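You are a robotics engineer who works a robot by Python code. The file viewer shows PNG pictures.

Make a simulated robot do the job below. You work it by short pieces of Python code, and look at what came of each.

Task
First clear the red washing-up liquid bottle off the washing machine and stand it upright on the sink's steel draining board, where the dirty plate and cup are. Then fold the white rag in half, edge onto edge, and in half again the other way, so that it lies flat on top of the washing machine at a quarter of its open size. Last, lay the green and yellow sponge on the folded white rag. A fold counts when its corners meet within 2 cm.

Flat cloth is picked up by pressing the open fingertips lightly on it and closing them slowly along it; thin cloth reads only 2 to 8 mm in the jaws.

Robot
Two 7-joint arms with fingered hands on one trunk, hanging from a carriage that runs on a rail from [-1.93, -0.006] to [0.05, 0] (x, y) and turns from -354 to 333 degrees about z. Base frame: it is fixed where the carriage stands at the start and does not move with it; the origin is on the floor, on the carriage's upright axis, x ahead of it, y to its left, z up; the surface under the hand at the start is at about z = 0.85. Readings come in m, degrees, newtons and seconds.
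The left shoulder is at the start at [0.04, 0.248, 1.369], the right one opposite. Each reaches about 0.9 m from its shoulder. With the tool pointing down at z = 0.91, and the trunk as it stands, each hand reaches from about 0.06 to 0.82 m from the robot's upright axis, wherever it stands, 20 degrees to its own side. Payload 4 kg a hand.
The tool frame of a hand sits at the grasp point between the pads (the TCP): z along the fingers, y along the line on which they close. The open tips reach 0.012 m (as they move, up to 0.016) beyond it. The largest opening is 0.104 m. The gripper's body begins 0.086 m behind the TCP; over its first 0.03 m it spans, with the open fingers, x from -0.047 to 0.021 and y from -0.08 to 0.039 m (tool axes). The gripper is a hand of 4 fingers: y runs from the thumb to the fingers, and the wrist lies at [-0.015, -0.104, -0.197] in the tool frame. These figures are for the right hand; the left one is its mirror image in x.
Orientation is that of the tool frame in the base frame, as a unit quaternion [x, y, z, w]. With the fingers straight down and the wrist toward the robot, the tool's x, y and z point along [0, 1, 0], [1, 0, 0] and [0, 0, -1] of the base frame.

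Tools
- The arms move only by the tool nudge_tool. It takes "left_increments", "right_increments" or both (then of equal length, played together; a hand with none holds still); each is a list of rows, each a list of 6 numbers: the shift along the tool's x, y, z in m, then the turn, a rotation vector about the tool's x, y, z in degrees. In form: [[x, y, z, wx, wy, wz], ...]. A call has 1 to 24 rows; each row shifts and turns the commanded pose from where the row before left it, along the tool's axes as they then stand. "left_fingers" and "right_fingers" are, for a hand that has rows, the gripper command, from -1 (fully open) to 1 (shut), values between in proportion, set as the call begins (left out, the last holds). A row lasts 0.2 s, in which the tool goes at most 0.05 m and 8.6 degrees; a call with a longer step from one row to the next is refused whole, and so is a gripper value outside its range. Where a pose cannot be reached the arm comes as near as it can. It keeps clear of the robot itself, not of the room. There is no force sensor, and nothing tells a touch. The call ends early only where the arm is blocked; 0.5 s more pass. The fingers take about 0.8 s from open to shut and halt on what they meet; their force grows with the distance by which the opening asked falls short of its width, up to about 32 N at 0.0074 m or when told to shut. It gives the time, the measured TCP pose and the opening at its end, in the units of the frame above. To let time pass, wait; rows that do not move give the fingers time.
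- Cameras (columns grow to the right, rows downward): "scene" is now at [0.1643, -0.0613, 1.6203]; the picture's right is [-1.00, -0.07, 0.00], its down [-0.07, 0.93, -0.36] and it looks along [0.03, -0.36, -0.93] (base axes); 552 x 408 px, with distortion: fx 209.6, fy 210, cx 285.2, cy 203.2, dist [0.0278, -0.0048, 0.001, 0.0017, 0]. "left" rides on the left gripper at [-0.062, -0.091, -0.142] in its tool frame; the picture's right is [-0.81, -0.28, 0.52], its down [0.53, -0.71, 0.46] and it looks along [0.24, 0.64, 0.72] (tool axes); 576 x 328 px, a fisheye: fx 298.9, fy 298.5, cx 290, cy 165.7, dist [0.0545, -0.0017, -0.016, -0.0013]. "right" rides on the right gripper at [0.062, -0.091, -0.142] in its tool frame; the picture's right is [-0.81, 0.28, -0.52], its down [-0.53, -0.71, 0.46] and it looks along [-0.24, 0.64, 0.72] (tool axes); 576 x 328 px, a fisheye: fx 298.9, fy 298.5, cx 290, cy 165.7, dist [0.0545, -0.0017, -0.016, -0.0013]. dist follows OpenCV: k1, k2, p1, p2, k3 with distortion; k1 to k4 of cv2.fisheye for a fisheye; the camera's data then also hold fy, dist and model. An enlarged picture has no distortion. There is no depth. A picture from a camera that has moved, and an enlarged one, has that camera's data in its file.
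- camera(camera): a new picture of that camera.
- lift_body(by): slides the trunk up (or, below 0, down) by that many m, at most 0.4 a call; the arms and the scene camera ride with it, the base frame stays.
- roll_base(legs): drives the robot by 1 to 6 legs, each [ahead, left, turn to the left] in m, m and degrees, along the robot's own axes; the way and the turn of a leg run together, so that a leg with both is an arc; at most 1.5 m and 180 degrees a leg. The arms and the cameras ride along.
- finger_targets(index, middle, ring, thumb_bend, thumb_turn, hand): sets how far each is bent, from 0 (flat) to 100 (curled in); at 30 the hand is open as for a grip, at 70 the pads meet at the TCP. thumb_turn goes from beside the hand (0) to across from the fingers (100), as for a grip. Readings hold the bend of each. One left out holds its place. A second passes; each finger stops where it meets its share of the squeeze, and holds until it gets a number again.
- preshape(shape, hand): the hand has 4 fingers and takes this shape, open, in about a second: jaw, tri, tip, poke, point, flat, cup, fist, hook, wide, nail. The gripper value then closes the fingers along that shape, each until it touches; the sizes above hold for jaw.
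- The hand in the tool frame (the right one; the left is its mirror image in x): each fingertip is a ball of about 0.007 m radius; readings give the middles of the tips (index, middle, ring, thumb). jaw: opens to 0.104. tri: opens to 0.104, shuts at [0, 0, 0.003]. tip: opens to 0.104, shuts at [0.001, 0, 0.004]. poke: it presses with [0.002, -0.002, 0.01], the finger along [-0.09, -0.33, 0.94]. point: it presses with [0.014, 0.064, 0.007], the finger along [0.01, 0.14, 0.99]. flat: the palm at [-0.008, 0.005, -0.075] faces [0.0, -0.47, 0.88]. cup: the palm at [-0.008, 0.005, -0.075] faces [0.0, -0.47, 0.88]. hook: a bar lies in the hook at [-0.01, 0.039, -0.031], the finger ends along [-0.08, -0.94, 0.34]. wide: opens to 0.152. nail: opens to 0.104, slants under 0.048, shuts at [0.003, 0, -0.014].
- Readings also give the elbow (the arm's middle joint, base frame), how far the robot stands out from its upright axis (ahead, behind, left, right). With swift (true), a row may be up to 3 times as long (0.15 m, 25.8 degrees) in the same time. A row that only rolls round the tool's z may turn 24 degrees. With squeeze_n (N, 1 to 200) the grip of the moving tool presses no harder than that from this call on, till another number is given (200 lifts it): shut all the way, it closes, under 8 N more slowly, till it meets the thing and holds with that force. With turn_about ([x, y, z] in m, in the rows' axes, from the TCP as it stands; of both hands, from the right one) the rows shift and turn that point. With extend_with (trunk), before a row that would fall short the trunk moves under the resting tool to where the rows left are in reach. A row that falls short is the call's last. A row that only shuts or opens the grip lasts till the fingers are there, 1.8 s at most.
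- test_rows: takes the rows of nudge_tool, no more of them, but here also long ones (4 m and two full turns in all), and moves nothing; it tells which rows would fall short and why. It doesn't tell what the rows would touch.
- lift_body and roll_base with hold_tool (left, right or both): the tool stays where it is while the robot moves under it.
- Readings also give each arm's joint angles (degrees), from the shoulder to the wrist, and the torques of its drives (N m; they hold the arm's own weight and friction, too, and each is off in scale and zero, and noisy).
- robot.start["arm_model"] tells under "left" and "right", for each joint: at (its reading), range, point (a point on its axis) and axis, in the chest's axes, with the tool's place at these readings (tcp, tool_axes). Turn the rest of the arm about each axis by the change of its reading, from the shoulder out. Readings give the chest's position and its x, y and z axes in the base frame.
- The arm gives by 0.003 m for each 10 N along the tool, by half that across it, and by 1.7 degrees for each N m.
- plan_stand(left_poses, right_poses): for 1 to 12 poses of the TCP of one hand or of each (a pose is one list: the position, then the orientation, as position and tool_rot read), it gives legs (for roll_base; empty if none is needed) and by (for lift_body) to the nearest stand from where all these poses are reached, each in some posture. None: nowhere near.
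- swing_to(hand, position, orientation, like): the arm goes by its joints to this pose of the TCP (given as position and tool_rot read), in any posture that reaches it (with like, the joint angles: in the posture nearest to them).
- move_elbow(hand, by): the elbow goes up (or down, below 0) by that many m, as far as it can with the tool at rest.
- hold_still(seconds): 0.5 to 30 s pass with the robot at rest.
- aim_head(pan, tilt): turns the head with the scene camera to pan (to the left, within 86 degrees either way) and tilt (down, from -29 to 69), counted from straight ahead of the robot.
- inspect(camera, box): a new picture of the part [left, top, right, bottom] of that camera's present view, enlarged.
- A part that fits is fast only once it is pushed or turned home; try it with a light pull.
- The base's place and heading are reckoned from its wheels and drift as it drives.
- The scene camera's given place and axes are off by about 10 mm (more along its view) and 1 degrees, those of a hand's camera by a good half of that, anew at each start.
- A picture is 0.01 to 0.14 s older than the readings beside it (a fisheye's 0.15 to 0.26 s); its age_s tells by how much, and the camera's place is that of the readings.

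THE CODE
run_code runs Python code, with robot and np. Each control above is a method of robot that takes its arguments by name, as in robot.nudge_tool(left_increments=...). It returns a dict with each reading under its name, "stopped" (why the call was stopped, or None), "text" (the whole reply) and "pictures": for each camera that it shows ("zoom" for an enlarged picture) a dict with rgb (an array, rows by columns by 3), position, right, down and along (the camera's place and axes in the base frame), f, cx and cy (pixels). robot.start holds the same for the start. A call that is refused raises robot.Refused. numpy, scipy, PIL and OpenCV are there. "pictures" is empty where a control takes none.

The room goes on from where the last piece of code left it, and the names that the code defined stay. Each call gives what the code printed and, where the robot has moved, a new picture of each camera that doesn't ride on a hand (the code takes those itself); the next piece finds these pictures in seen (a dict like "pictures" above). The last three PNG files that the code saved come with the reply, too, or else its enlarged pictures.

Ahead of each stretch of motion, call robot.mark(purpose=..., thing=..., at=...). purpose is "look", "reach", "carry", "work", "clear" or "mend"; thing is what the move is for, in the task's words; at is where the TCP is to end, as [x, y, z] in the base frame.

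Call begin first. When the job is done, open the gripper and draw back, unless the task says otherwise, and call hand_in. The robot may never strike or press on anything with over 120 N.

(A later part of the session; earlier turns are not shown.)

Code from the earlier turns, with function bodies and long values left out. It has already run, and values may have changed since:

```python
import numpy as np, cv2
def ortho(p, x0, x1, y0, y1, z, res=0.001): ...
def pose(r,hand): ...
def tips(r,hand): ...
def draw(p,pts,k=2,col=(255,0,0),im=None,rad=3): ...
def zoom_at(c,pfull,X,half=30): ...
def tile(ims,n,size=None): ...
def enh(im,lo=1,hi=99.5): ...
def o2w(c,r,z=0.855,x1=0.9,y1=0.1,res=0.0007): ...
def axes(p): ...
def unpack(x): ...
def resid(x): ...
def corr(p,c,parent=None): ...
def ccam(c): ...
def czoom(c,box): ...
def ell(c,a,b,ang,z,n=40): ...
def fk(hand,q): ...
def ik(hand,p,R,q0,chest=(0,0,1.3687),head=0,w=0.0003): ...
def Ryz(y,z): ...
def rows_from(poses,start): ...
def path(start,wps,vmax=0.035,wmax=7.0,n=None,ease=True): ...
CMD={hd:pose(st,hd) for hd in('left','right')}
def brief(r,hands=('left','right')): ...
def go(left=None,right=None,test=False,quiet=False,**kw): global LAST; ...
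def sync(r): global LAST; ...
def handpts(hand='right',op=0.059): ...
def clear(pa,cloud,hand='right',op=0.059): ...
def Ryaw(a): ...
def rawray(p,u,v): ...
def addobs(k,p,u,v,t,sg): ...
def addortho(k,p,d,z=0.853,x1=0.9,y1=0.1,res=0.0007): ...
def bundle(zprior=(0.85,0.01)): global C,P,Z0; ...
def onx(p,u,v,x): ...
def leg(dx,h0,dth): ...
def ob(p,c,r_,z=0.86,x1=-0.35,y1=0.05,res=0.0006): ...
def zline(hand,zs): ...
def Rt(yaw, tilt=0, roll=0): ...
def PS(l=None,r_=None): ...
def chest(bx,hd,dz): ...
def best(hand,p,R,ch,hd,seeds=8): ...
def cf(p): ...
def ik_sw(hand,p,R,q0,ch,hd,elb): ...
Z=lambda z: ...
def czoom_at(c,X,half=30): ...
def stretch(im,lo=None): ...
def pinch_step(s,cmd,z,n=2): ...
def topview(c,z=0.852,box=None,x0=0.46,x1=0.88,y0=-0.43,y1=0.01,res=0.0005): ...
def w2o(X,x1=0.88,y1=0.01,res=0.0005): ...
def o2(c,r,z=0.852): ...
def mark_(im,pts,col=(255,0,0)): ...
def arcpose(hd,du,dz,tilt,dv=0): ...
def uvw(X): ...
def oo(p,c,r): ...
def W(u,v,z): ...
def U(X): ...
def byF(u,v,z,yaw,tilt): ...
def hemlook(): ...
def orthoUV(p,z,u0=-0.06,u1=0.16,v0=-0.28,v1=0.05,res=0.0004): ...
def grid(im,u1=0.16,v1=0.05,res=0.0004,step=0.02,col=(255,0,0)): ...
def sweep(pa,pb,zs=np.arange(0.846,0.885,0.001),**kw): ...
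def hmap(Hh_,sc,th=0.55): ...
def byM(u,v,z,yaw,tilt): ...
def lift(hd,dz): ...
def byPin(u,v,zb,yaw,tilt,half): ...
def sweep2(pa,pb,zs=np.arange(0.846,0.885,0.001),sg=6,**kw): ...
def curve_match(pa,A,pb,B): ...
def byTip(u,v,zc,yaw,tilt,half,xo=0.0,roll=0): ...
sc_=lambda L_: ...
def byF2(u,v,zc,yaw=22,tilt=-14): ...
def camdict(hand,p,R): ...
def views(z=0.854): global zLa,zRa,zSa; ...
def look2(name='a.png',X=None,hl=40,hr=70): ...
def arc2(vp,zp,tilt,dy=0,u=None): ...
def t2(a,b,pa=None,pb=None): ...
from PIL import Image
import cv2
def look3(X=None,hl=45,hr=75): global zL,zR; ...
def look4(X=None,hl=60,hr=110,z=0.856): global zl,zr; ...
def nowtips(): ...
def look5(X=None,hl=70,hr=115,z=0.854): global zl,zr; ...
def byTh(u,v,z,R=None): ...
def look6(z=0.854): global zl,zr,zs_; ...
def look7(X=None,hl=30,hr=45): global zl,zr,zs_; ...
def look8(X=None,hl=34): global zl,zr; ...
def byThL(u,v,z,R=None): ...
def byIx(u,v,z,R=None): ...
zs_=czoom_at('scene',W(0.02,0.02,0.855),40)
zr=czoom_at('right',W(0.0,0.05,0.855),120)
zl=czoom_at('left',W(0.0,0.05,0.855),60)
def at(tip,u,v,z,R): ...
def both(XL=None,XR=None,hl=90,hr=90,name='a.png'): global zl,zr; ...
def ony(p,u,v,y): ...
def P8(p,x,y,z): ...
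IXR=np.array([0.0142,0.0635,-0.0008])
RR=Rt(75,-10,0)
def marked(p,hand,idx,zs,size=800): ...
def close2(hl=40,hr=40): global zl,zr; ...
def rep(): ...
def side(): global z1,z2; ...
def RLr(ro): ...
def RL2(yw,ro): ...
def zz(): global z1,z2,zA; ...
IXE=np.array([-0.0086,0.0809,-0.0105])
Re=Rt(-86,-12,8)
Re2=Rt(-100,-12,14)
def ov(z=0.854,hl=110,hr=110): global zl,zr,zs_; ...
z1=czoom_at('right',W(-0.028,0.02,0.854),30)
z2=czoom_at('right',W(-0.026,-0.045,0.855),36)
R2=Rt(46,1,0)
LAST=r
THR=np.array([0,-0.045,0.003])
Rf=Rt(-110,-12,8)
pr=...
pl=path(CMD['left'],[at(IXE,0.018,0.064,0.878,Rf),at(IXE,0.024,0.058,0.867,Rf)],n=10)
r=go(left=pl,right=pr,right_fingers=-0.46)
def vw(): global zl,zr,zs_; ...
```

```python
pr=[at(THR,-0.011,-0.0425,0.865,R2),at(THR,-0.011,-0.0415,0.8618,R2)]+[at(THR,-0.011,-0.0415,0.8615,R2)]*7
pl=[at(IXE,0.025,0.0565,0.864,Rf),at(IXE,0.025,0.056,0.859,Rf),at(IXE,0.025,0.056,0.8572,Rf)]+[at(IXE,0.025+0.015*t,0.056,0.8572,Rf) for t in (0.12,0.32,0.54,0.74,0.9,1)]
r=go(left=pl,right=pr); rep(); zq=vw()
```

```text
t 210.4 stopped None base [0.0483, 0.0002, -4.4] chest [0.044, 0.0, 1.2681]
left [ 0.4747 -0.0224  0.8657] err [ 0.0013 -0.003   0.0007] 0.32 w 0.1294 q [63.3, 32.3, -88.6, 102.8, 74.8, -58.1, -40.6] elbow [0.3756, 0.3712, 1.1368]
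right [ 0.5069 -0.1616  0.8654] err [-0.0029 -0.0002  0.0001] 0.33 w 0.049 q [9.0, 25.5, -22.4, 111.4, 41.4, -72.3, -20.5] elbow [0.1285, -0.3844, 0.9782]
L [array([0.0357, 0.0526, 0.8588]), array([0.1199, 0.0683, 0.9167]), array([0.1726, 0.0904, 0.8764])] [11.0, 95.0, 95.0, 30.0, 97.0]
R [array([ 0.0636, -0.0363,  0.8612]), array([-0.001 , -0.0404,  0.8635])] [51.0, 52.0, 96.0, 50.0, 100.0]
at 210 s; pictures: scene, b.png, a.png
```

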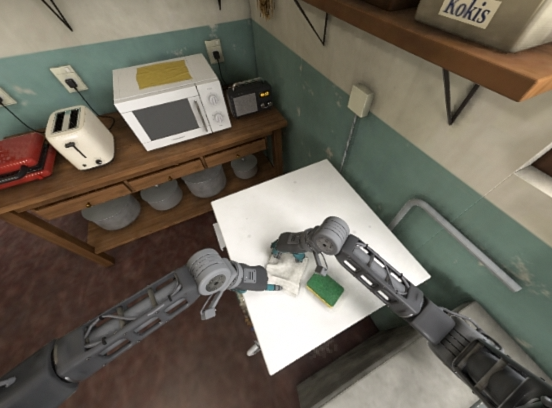

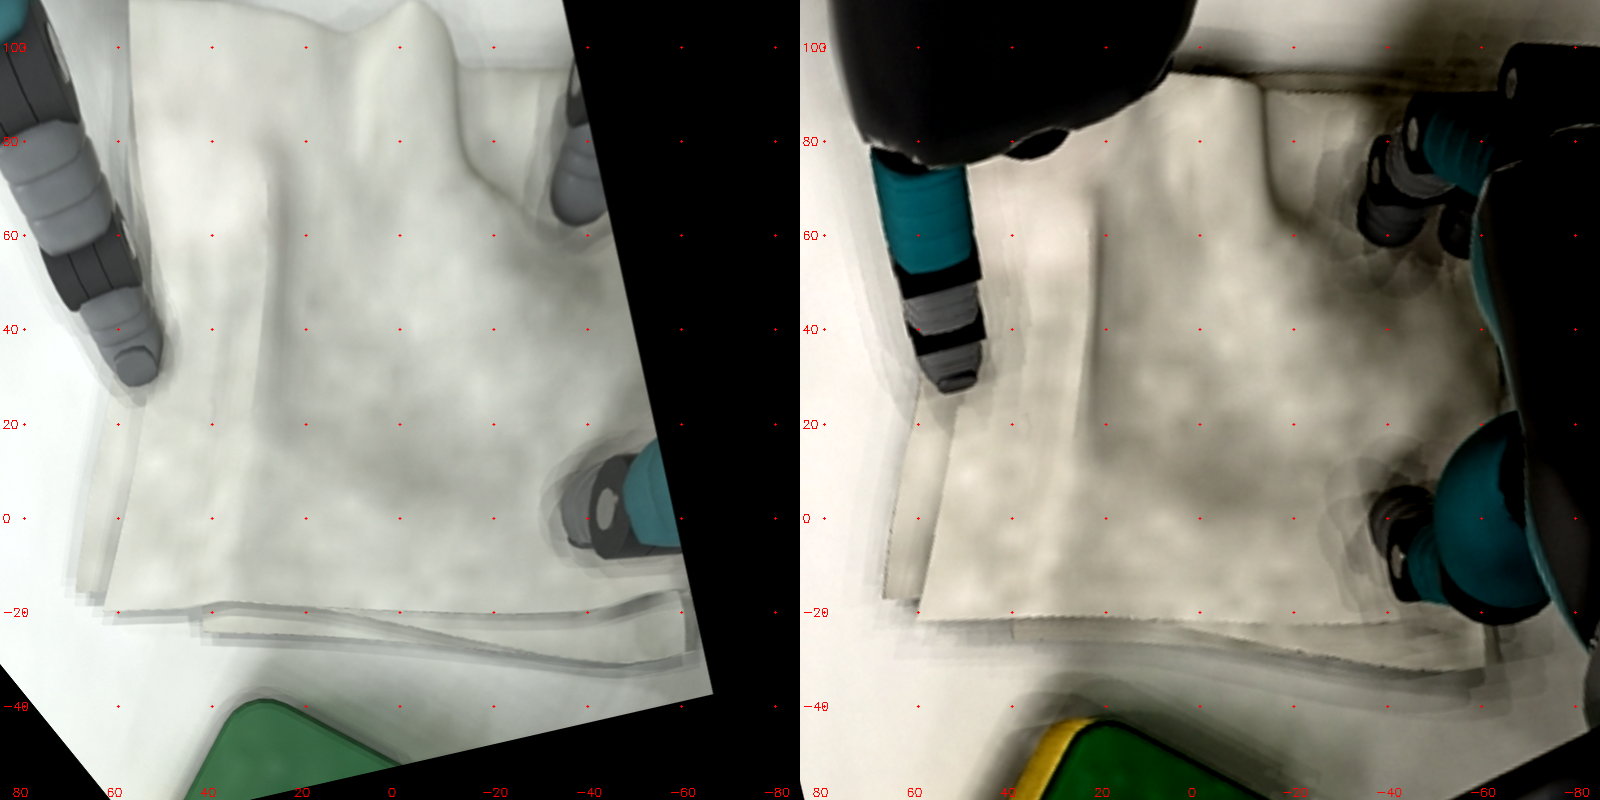

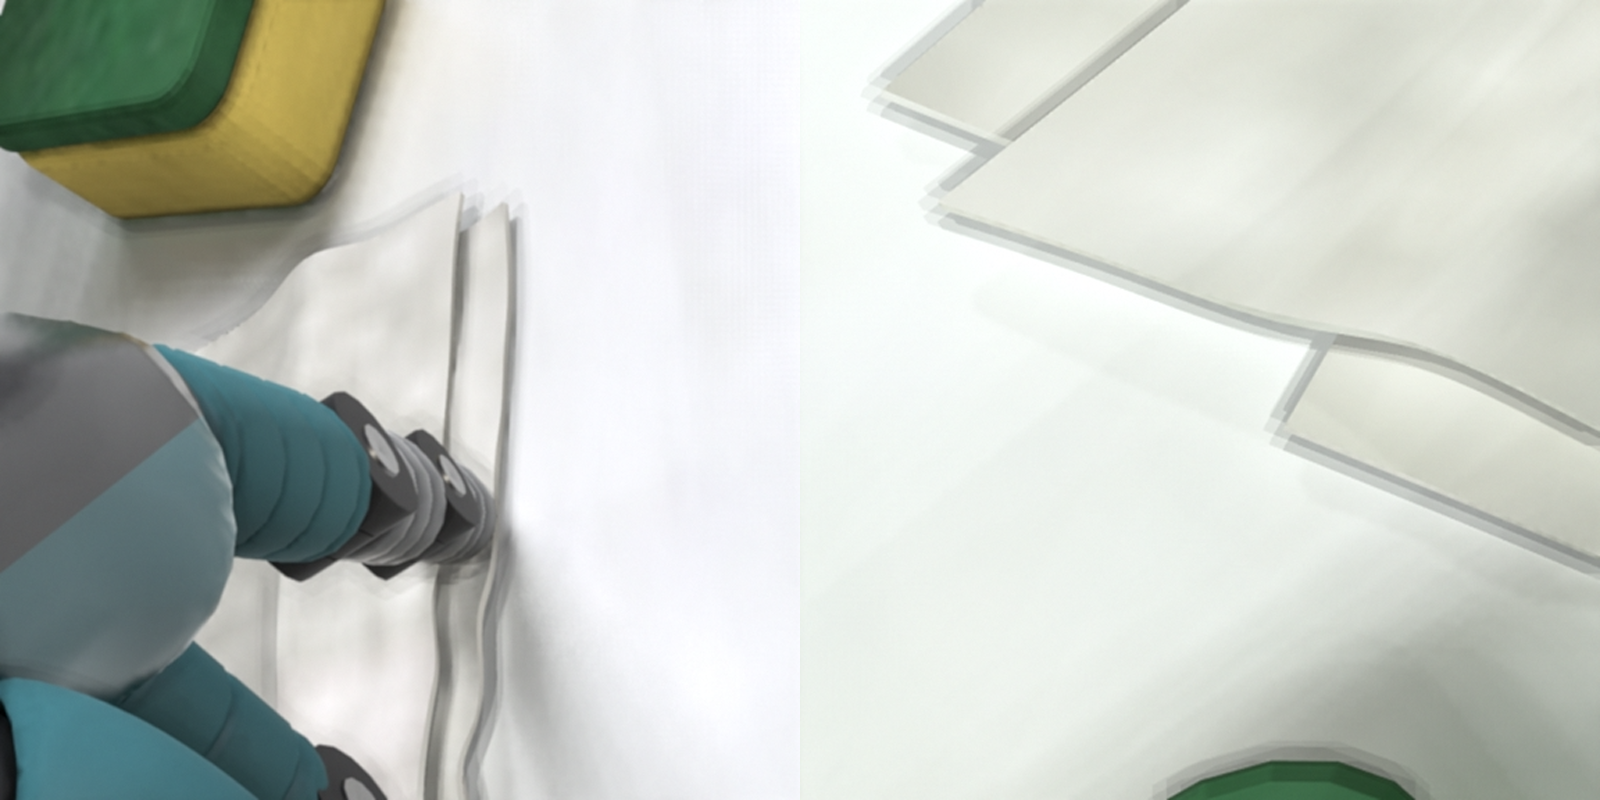

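```python
print(LAST['text'])
z1=czoom_at('right',W(0.06,-0.005,0.858),110); z2=czoom_at('left',W(0.085,0.02,0.858),110)
Image.fromarray(np.hstack([cv2.resize(p['rgb'],(800,800),interpolation=cv2.INTER_CUBIC) for p in (z1,z2)])).save('c.png')
Image.fromarray(np.hstack([cv2.resize(ccam(c)['rgb'],(800,456),interpolation=cv2.INTER_CUBIC) for c in ('right','left')])).save('d.png')
print('F1',P8(zq,80,92,0.853),'F2',P8(zq,140,203,0.856),'A2',P8(zq,487,428,0.853))
```

```text
time_s: 210.4
left_position: [0.4747, -0.0224, 0.8657]
left_tool_rot: [0.975, -0.181, 0.088, -0.089]
left_width: 0.1294
left_shape: fingers
left_bend: [11.0, 95.0, 95.0, 30.0, 97.0]
left_fingertips: [[-0.0086, 0.0835, -0.0118], [0.0103, -0.0112, -0.0488], [0.0248, -0.0067, -0.0544], [-0.0001, -0.0587, 0.0014]]
left_joint angles: [63.3, 32.3, -88.6, 102.8, 74.8, -58.1, -40.6]
left_joint torques: [14.84, -0.23, 7.74, 2.38, 0.13, 0.29, -0.03]
left_elbow: [0.3756, 0.3712, 1.1368]
right_position: [0.5069, -0.1616, 0.8654]
right_tool_rot: [0.373, 0.928, 0.006, 0.004]
right_width: 0.049
right_shape: tri
right_bend: [51.0, 52.0, 96.0, 50.0, 100.0]
right_fingertips: [[0.0086, 0.0312, 0.0046], [-0.0096, 0.0296, 0.0028], [-0.0256, -0.007, -0.0568], [0.0, -0.0329, 0.0014]]
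right_joint angles: [9.0, 25.5, -22.4, 111.4, 41.4, -72.3, -20.5]
right_joint torques: [9.52, 3.44, 4.44, 6.06, 0.14, 0.58, -0.1]
right_elbow: [0.1285, -0.3844, 0.9782]
left joints allow a turn about the tool's z of: [150.0, -160.0]
right joints allow a turn about the tool's z of: [100.0, -180.0]
trunk travel left (down, up): [-0.39, 0.373]
robot x, y, heading: [0.0483, 0.0002, -4.4]
stands out: [0.53, 0.094, 0.459, 0.453]
chest position: [0.044, 0.0, 1.2681]
chest axes: [[0.997, -0.0776, 0.0], [0.0776, 0.997, 0.0], [0.0, 0.0, 1.0]]
head pan, tilt: [-21.9, 55.1]
F1 [-0.0154  0.0693  0.853 ] F2 [-0.0203  0.0626  0.856 ] A2 [-0.024   0.0416  0.853 ]
at 210 s; pictures: c.png, d.png
```

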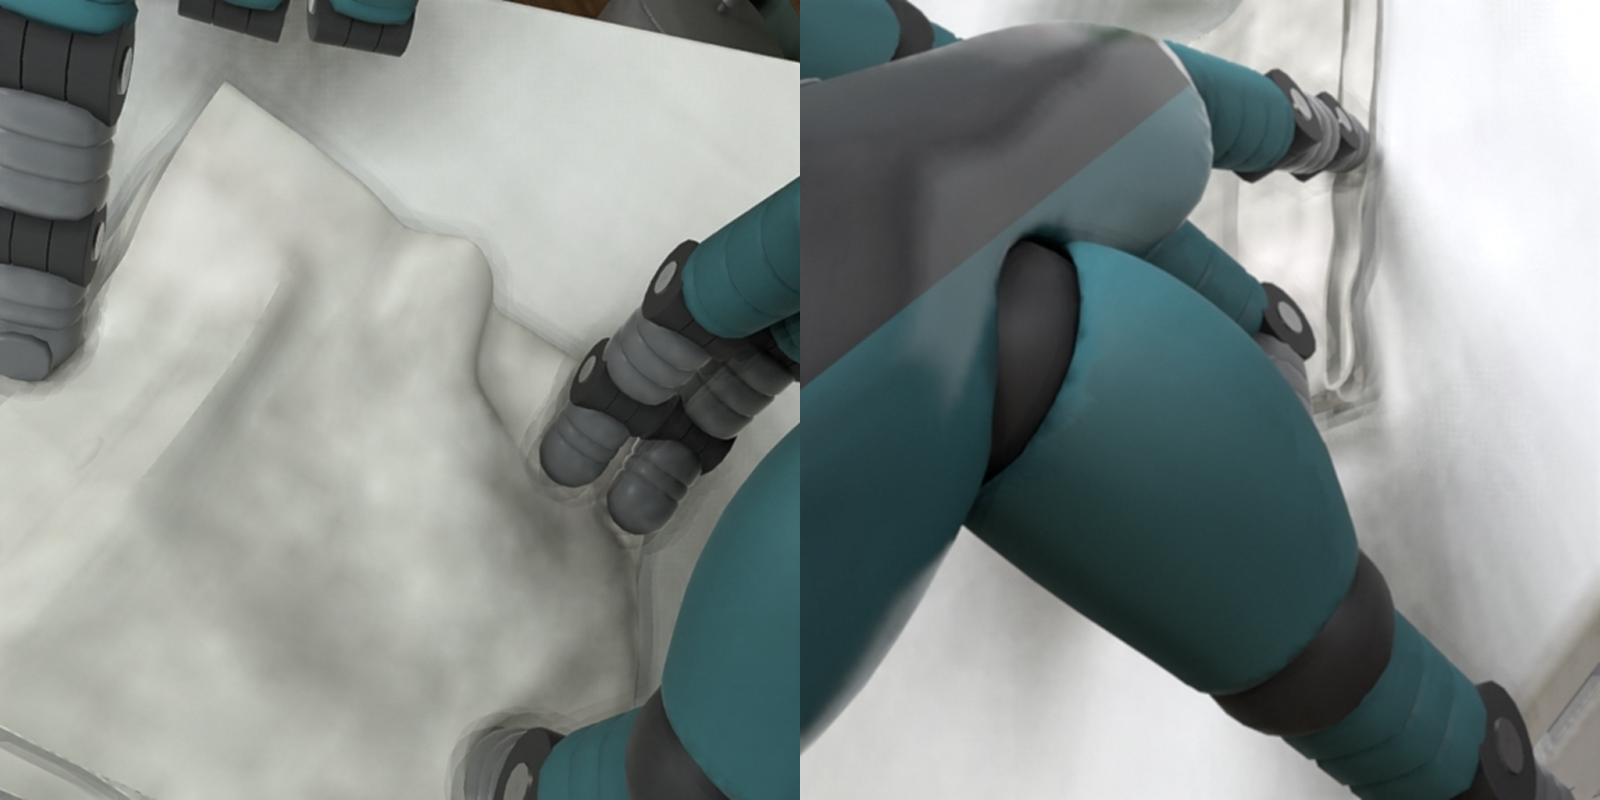

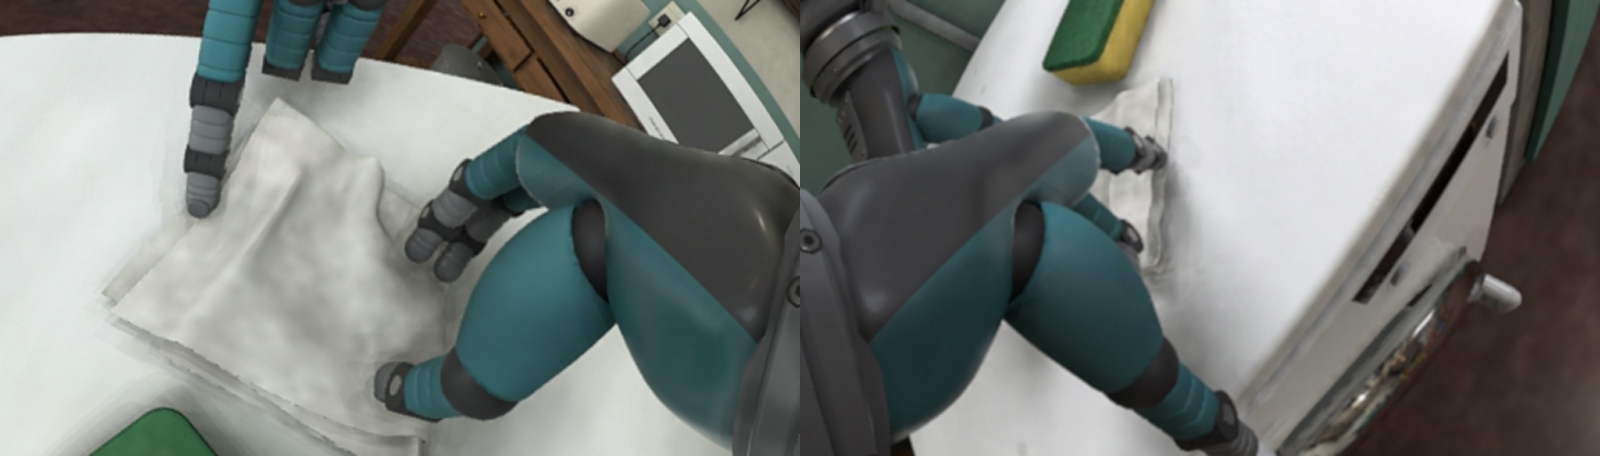

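```python
Rg=Rt(-110,-12,14)
pl=path(CMD['left'],[at(IXE,0.041,0.058,0.867,Rf),at(IXE,0.060,0.068,0.876,Rt(-110,-12,11)),at(IXE,0.086,0.070,0.870,Rg)],vmax=0.014)
r=go(left=pl); rep(); print(r['right_width'])
def vf():
    global zl,zr,zs_,zq
    zl=czoom_at('left',W(0.08,0.04,0.856),60); zr=czoom_at('right',W(0.03,0.02,0.856),140); zs_=czoom_at('scene',W(0.03,0,0.856),36)
    kw=dict(u0=-0.05,u1=0.12,v0=-0.085,v1=0.085,res=0.0002125)
    Image.fromarray(np.hstack([cv2.resize(grid(stretch(orthoUV(p,0.854,**kw)),0.12,0.085,0.0002125),(800,800)) for p in (zr,zs_)])).save('b.png')
    zq=czoom_at('right',W(0.085,0.025,0.856),60)
    Image.fromarray(np.hstack([cv2.resize(zl['rgb'],(800,800),interpolation=cv2.INTER_CUBIC),cv2.resize(zq['rgb'],(800,800),interpolation=cv2.INTER_CUBIC)])).save('a.png')
vf()
```

```text
t 212.7 stopped None base [0.0483, 0.0002, -4.4] chest [0.044, -0.0001, 1.2682]
left [0.4928 0.0228 0.8785] err [-0.     -0.0016 -0.0004] 0.18 w 0.1285 q [63.2, 40.9, -87.2, 108.3, 73.3, -55.1, -45.7] elbow [0.3543, 0.4173, 1.149]
L [array([0.0837, 0.068 , 0.8701]), array([0.1645, 0.0882, 0.9296]), array([0.2188, 0.1056, 0.8892])] [11.0, 95.0, 95.0, 30.0, 97.0]
R [array([ 0.0636, -0.0365,  0.8612]), array([-0.001 , -0.0406,  0.8635])] [51.0, 52.0, 96.0, 50.0, 100.0]
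0.049
at 213 s; pictures: scene, b.png, a.png
```

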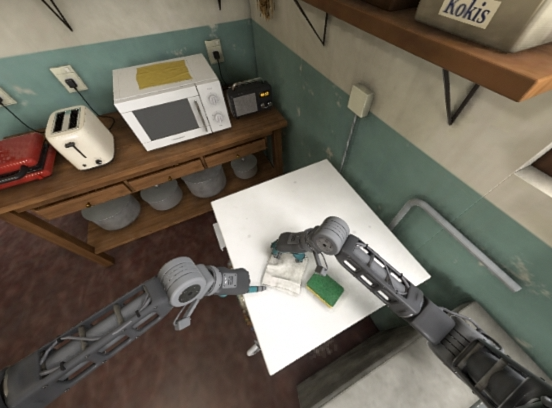

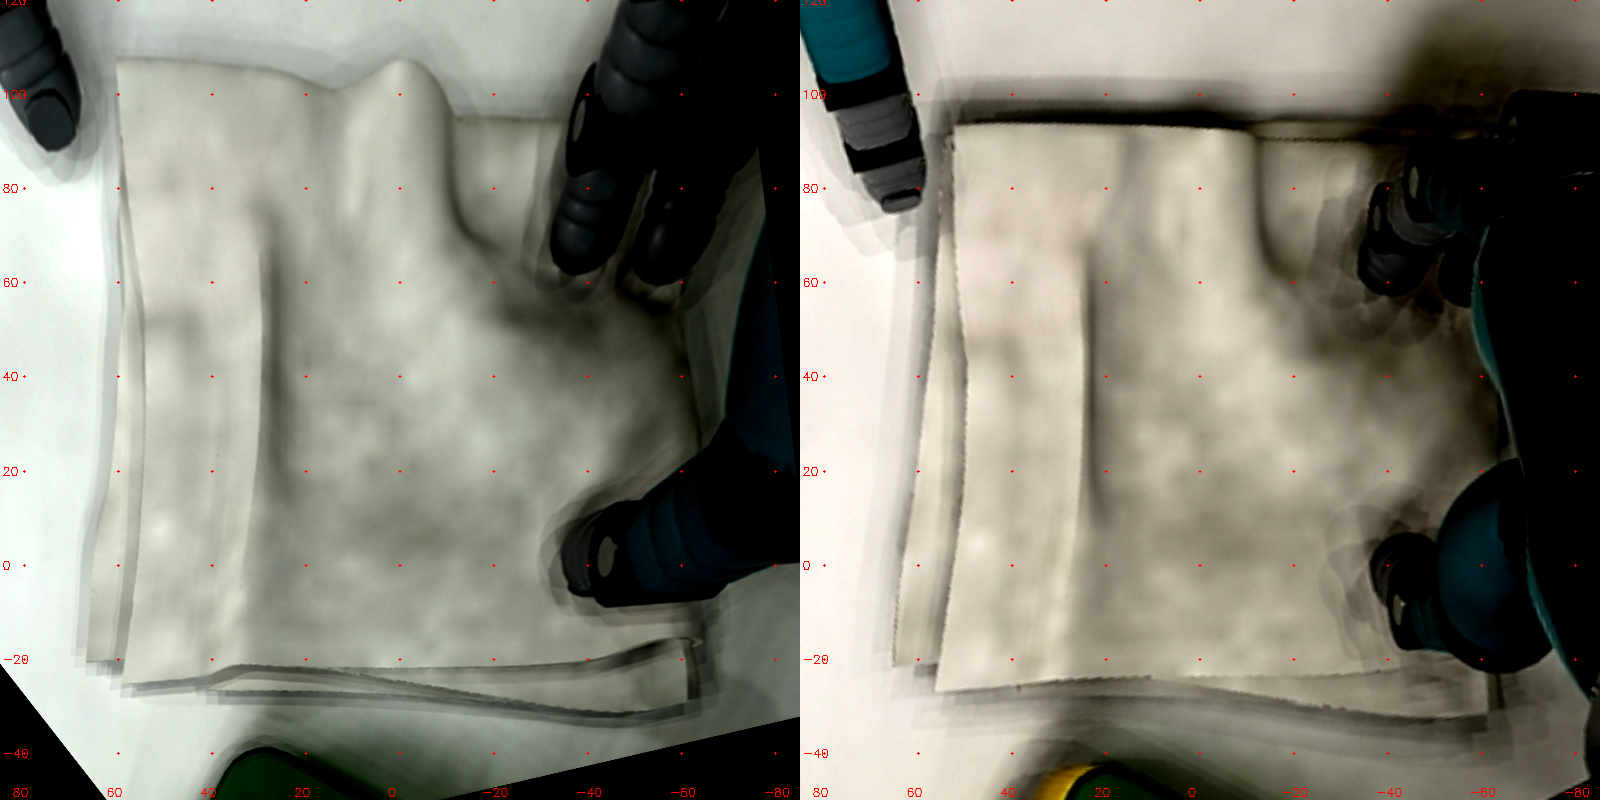

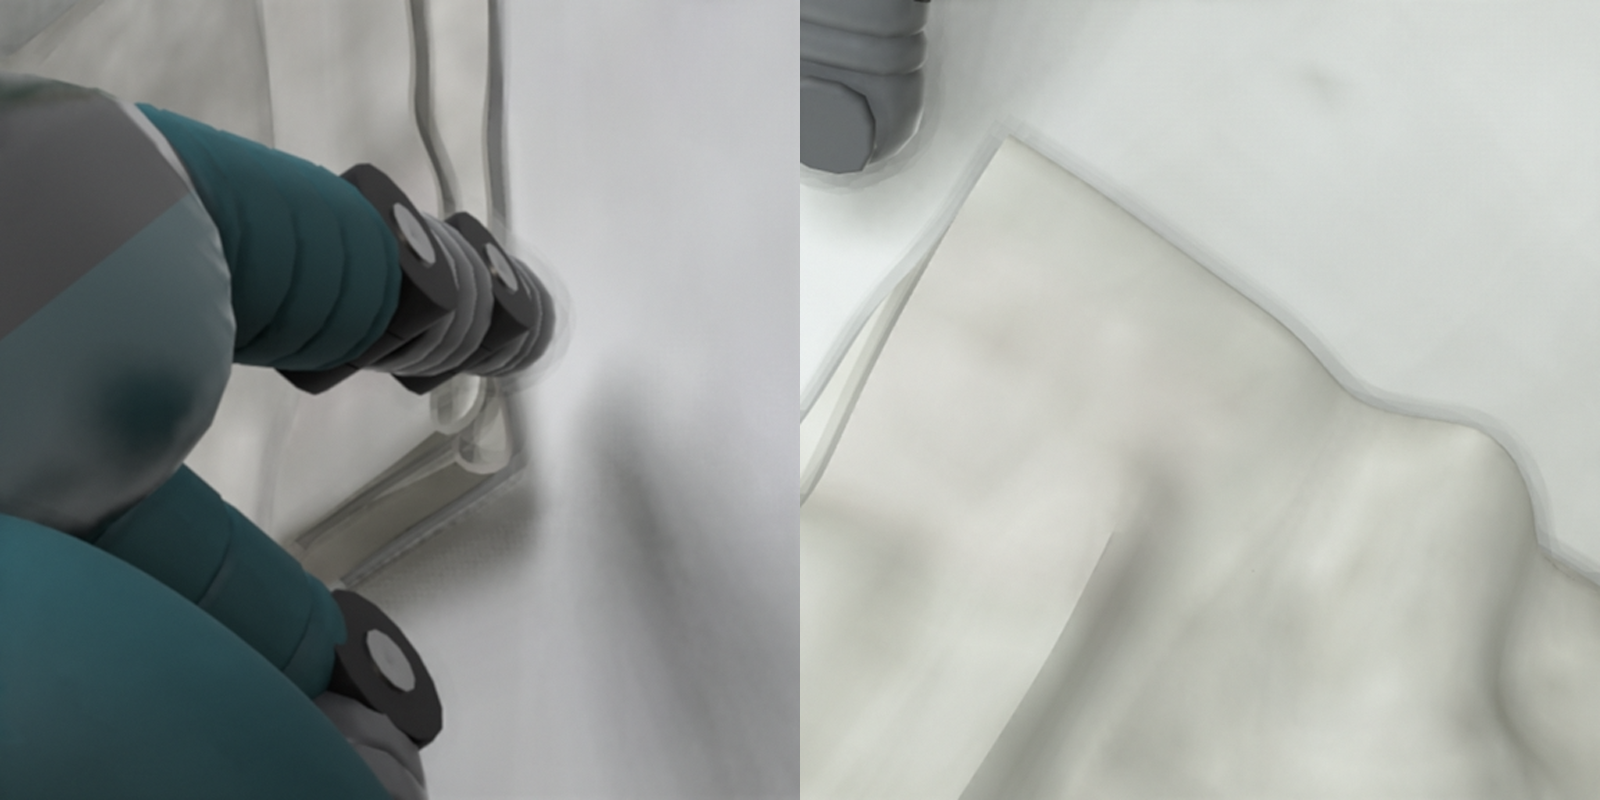

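```python
pl=[at(IXE,0.091,0.069,0.867,Rg),at(IXE,0.095,0.067,0.8642,Rg)]+[at(IXE,0.095,0.067-0.018*t,0.8638,Rg) for t in (0.15,0.36,0.58,0.78,0.93,1)]
r=go(left=pl); rep(); vf()
```

```text
t 214.5 stopped None base [0.0483, 0.0003, -4.4] chest [0.044, 0.0, 1.2682]
left [0.5145 0.0168 0.8718] err [-0.0002 -0.0011 -0.0009] 0.18 w 0.1285 q [63.2, 38.1, -86.6, 103.0, 75.2, -55.1, -48.9] elbow [0.364, 0.405, 1.1447]
L [array([0.093 , 0.0475, 0.8634]), array([0.1738, 0.0677, 0.9229]), array([0.2281, 0.0851, 0.8825])] [11.0, 95.0, 95.0, 30.0, 97.0]
R [array([ 0.0637, -0.0364,  0.8611]), array([-0.0009, -0.0405,  0.8634])] [51.0, 52.0, 96.0, 50.0, 100.0]
at 215 s; pictures: scene, b.png, a.png
```

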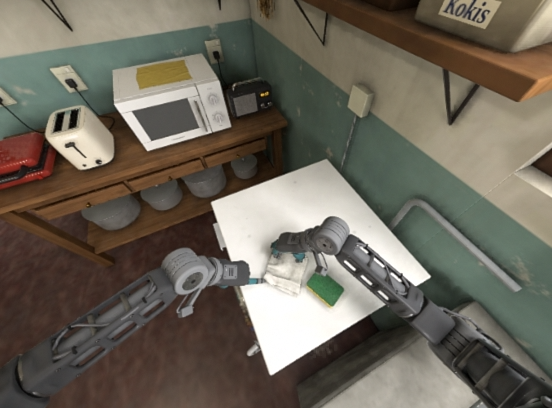

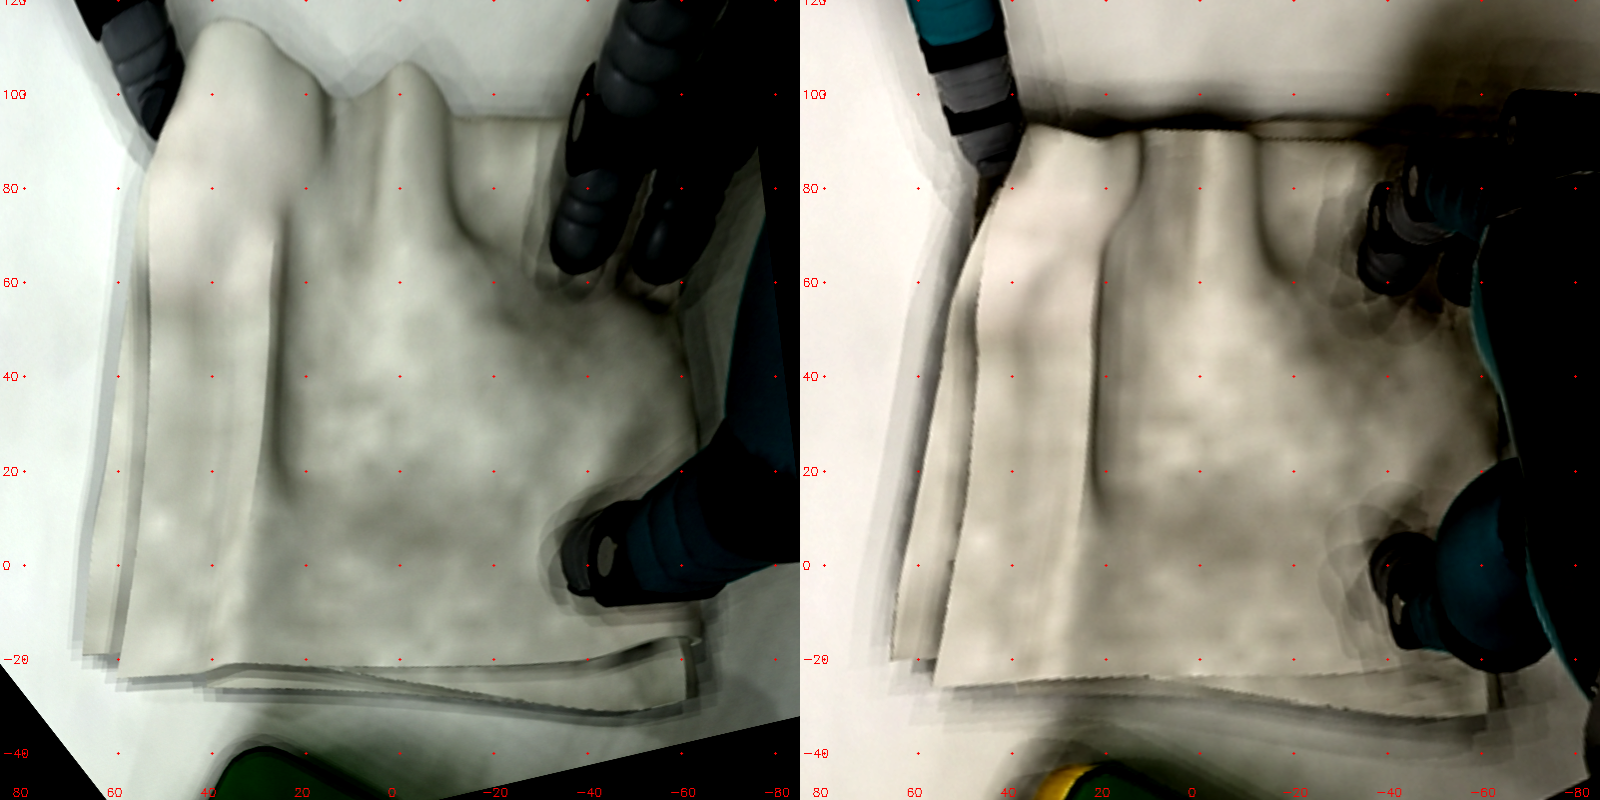

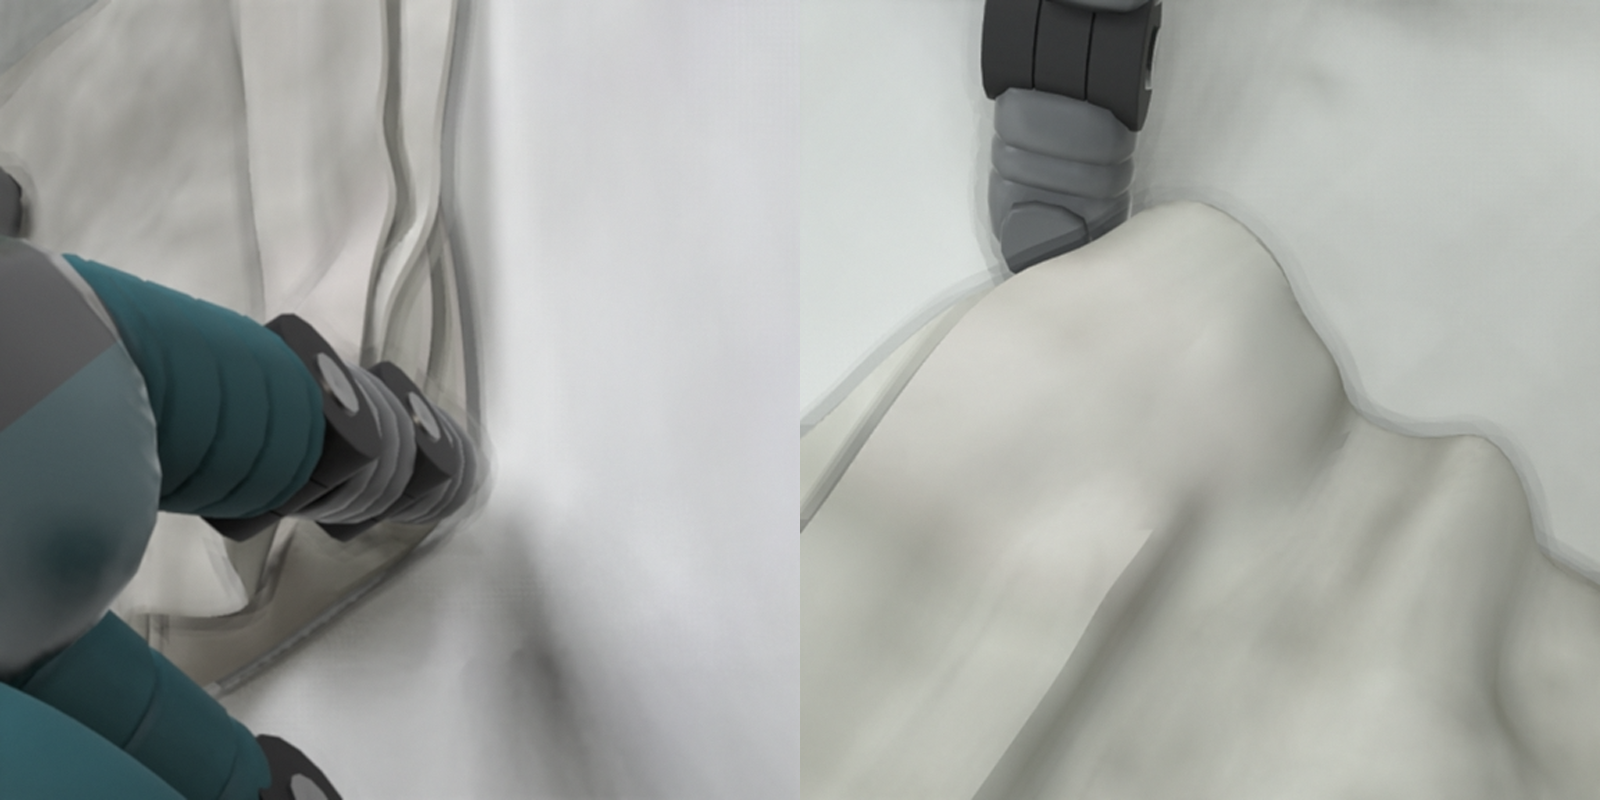

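```python
IX3=np.array([0.0086,0.0312,0.0046]); R3=Rt(48,-9,0)
r=go(left=[at(IXE,0.0945,0.049,0.860,Rg),at(IXE,0.094,0.049,0.8572,Rg)])
pr=path(CMD['right'],[at(IX3,0.068,-0.034,0.876,Rt(47,-4,0)),at(IX3,0.078,-0.005,0.889,R3),at(IX3,0.084,0.022,0.888,R3),at(IX3,0.085,0.023,0.875,R3),at(IX3,0.085,0.018,0.8665,R3),at(IX3,0.085,0.006,0.8650,R3)],vmax=0.012)
print(len(pr)); go(right=pr,test=True)
r=go(right=pr,right_fingers=0.05); rep(); print([np.round(U(t),4) for t in tips(LAST,'right')]); vf()
```

```text
t 215.3 stopped None base [0.0483, 0.0002, -4.4] chest [0.0441, 0.0001, 1.2682]
left [0.5143 0.015  0.865 ] err [ 0.0002 -0.0021 -0.0011] 0.28 w 0.1289 q [62.6, 38.0, -86.8, 102.5, 74.9, -54.5, -49.3] elbow [0.3617, 0.4005, 1.1454]
12
every row is in reach
right fingertips at the last pose, as now bent (base frame): [[0.502, -0.09, 0.864], [0.514, -0.102, 0.866], [0.508, -0.133, 0.931], [0.466, -0.142, 0.876]]
t 217.9 stopped None base [0.0483, 0.0003, -4.4] chest [0.0441, 0.0, 1.2682]
right [ 0.4876 -0.1166  0.8731] err [-0.0022  0.0011 -0.0013] 0.35 w 0.0491 q [16.0, 21.3, -31.6, 111.2, 34.8, -84.3, -12.2] elbow [0.1684, -0.3611, 0.9788]
L [array([0.0896, 0.0464, 0.8563]), array([0.1723, 0.0665, 0.916 ]), array([0.2265, 0.0839, 0.8755])] [11.0, 95.0, 95.0, 30.0, 97.0]
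R [array([0.0845, 0.0083, 0.8638]), array([0.0214, 0.0022, 0.8768])] [51.0, 52.0, 95.0, 50.0, 100.0]
[array([0.0845, 0.0083, 0.8638]), array([ 0.0844, -0.0088,  0.8654]), array([ 0.0542, -0.0242,  0.9289]), array([0.0214, 0.0022, 0.8768])]
at 218 s; pictures: scene, b.png, a.png
```

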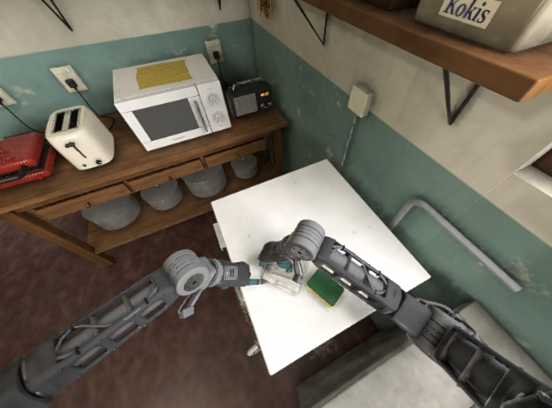

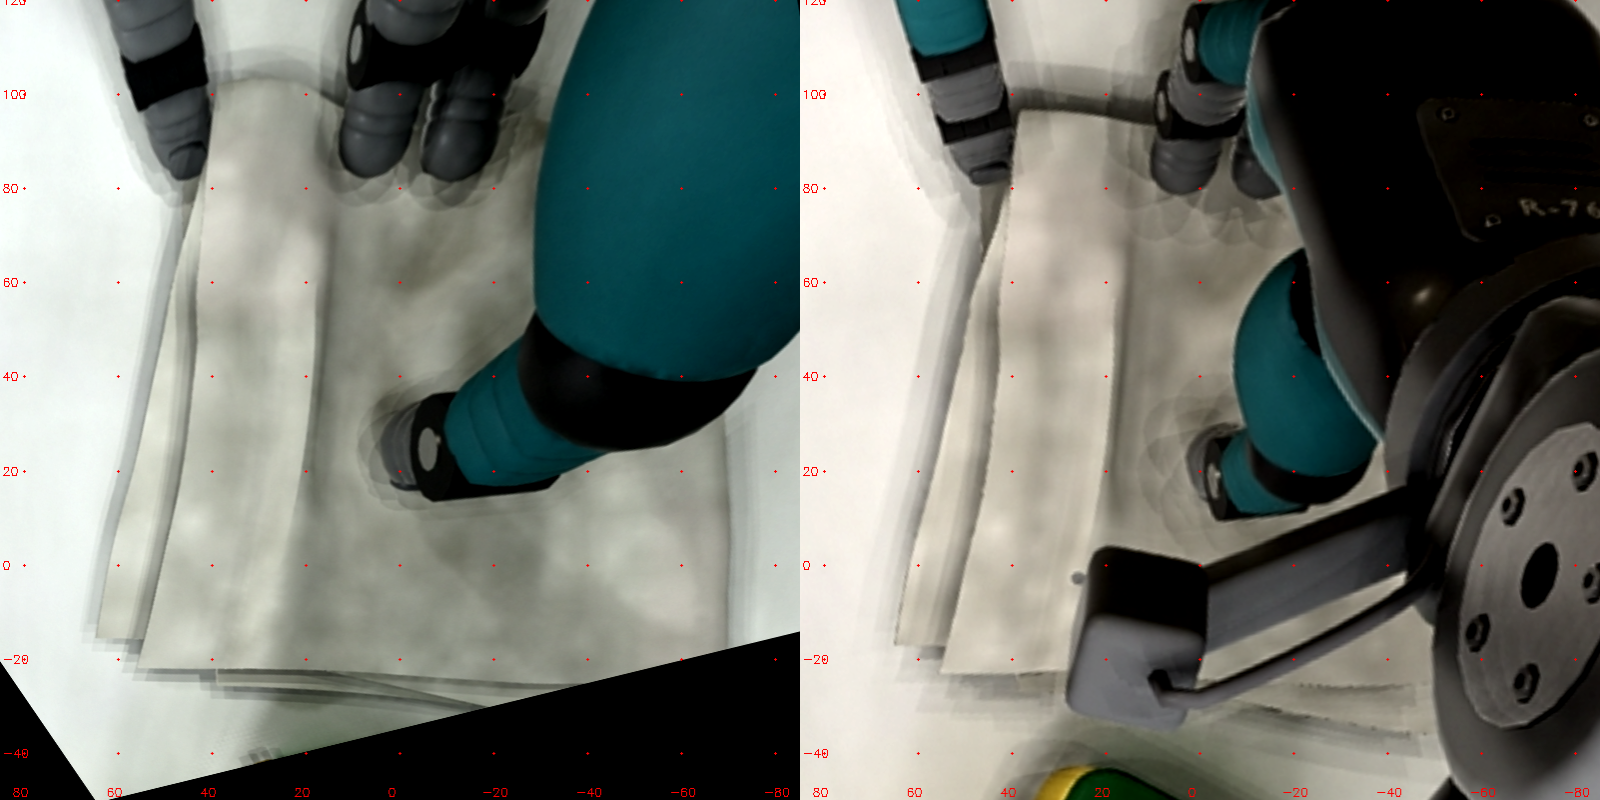

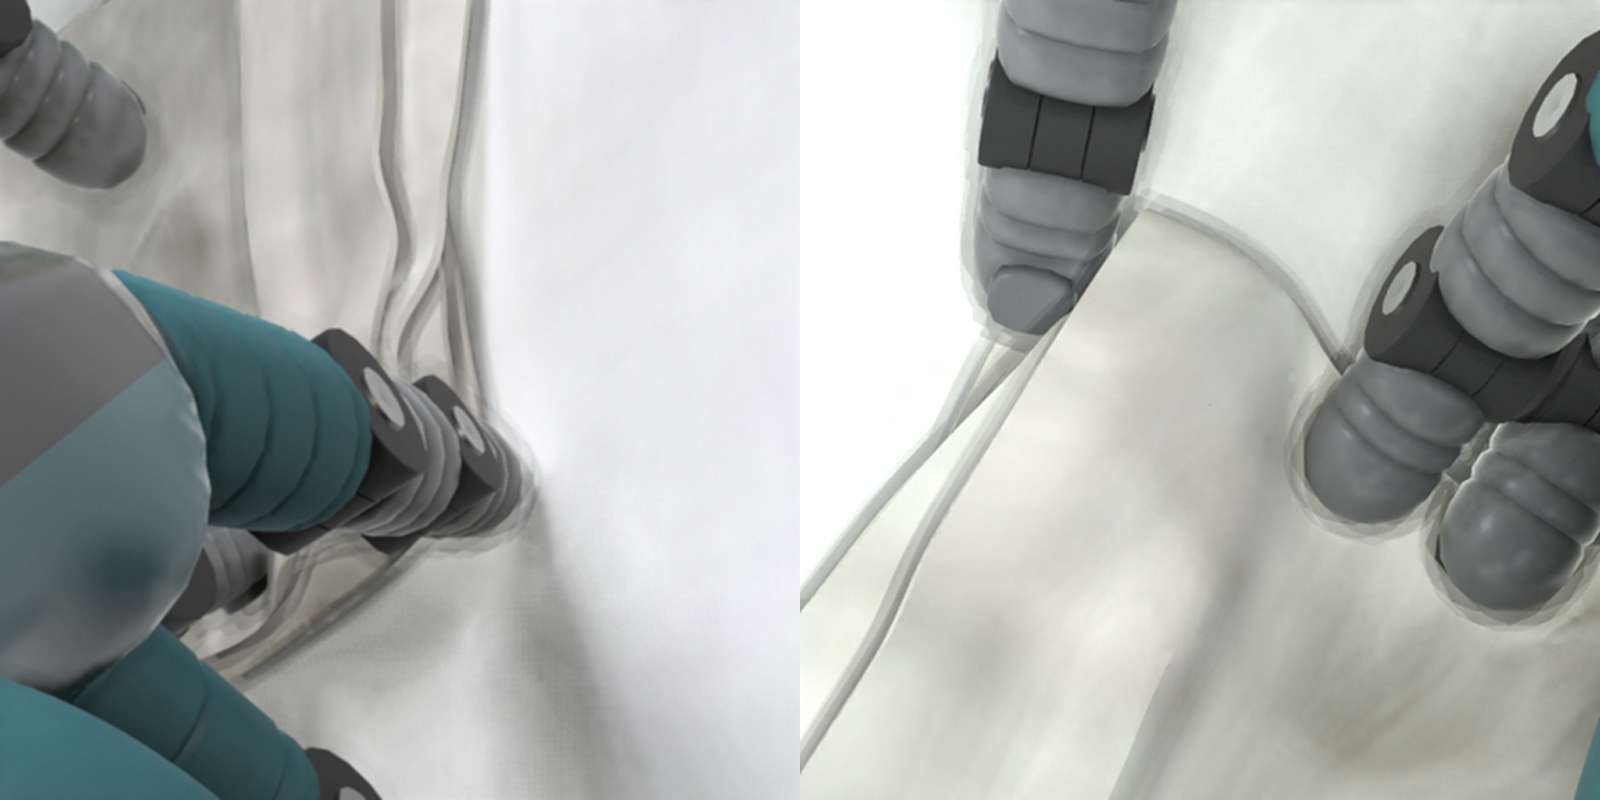

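```python
pr=[at(IX3,0.085,0.006-0.030*t,0.8645,R3) for t in (0.1,0.28,0.48,0.68,0.86,1)]
r=go(right=pr,right_fingers=0.05); rep(); vf()
```

```text
t 219.6 stopped None base [0.0483, 0.0002, -4.4] chest [0.044, 0.0001, 1.2682]
right [ 0.5106 -0.1364  0.8729] err [-0.0022  0.0005 -0.001 ] 0.35 w 0.0491 q [18.5, 21.7, -30.0, 107.0, 37.4, -83.5, -15.2] elbow [0.1787, -0.3648, 0.9863]
L [array([0.0895, 0.0465, 0.8562]), array([0.1722, 0.0666, 0.9159]), array([0.2265, 0.0839, 0.8754])] [11.0, 95.0, 95.0, 30.0, 97.0]
R [array([ 0.084 , -0.022 ,  0.8636]), array([ 0.0209, -0.0281,  0.8766])] [51.0, 52.0, 95.0, 50.0, 100.0]
at 220 s; pictures: scene, b.png, a.png
```

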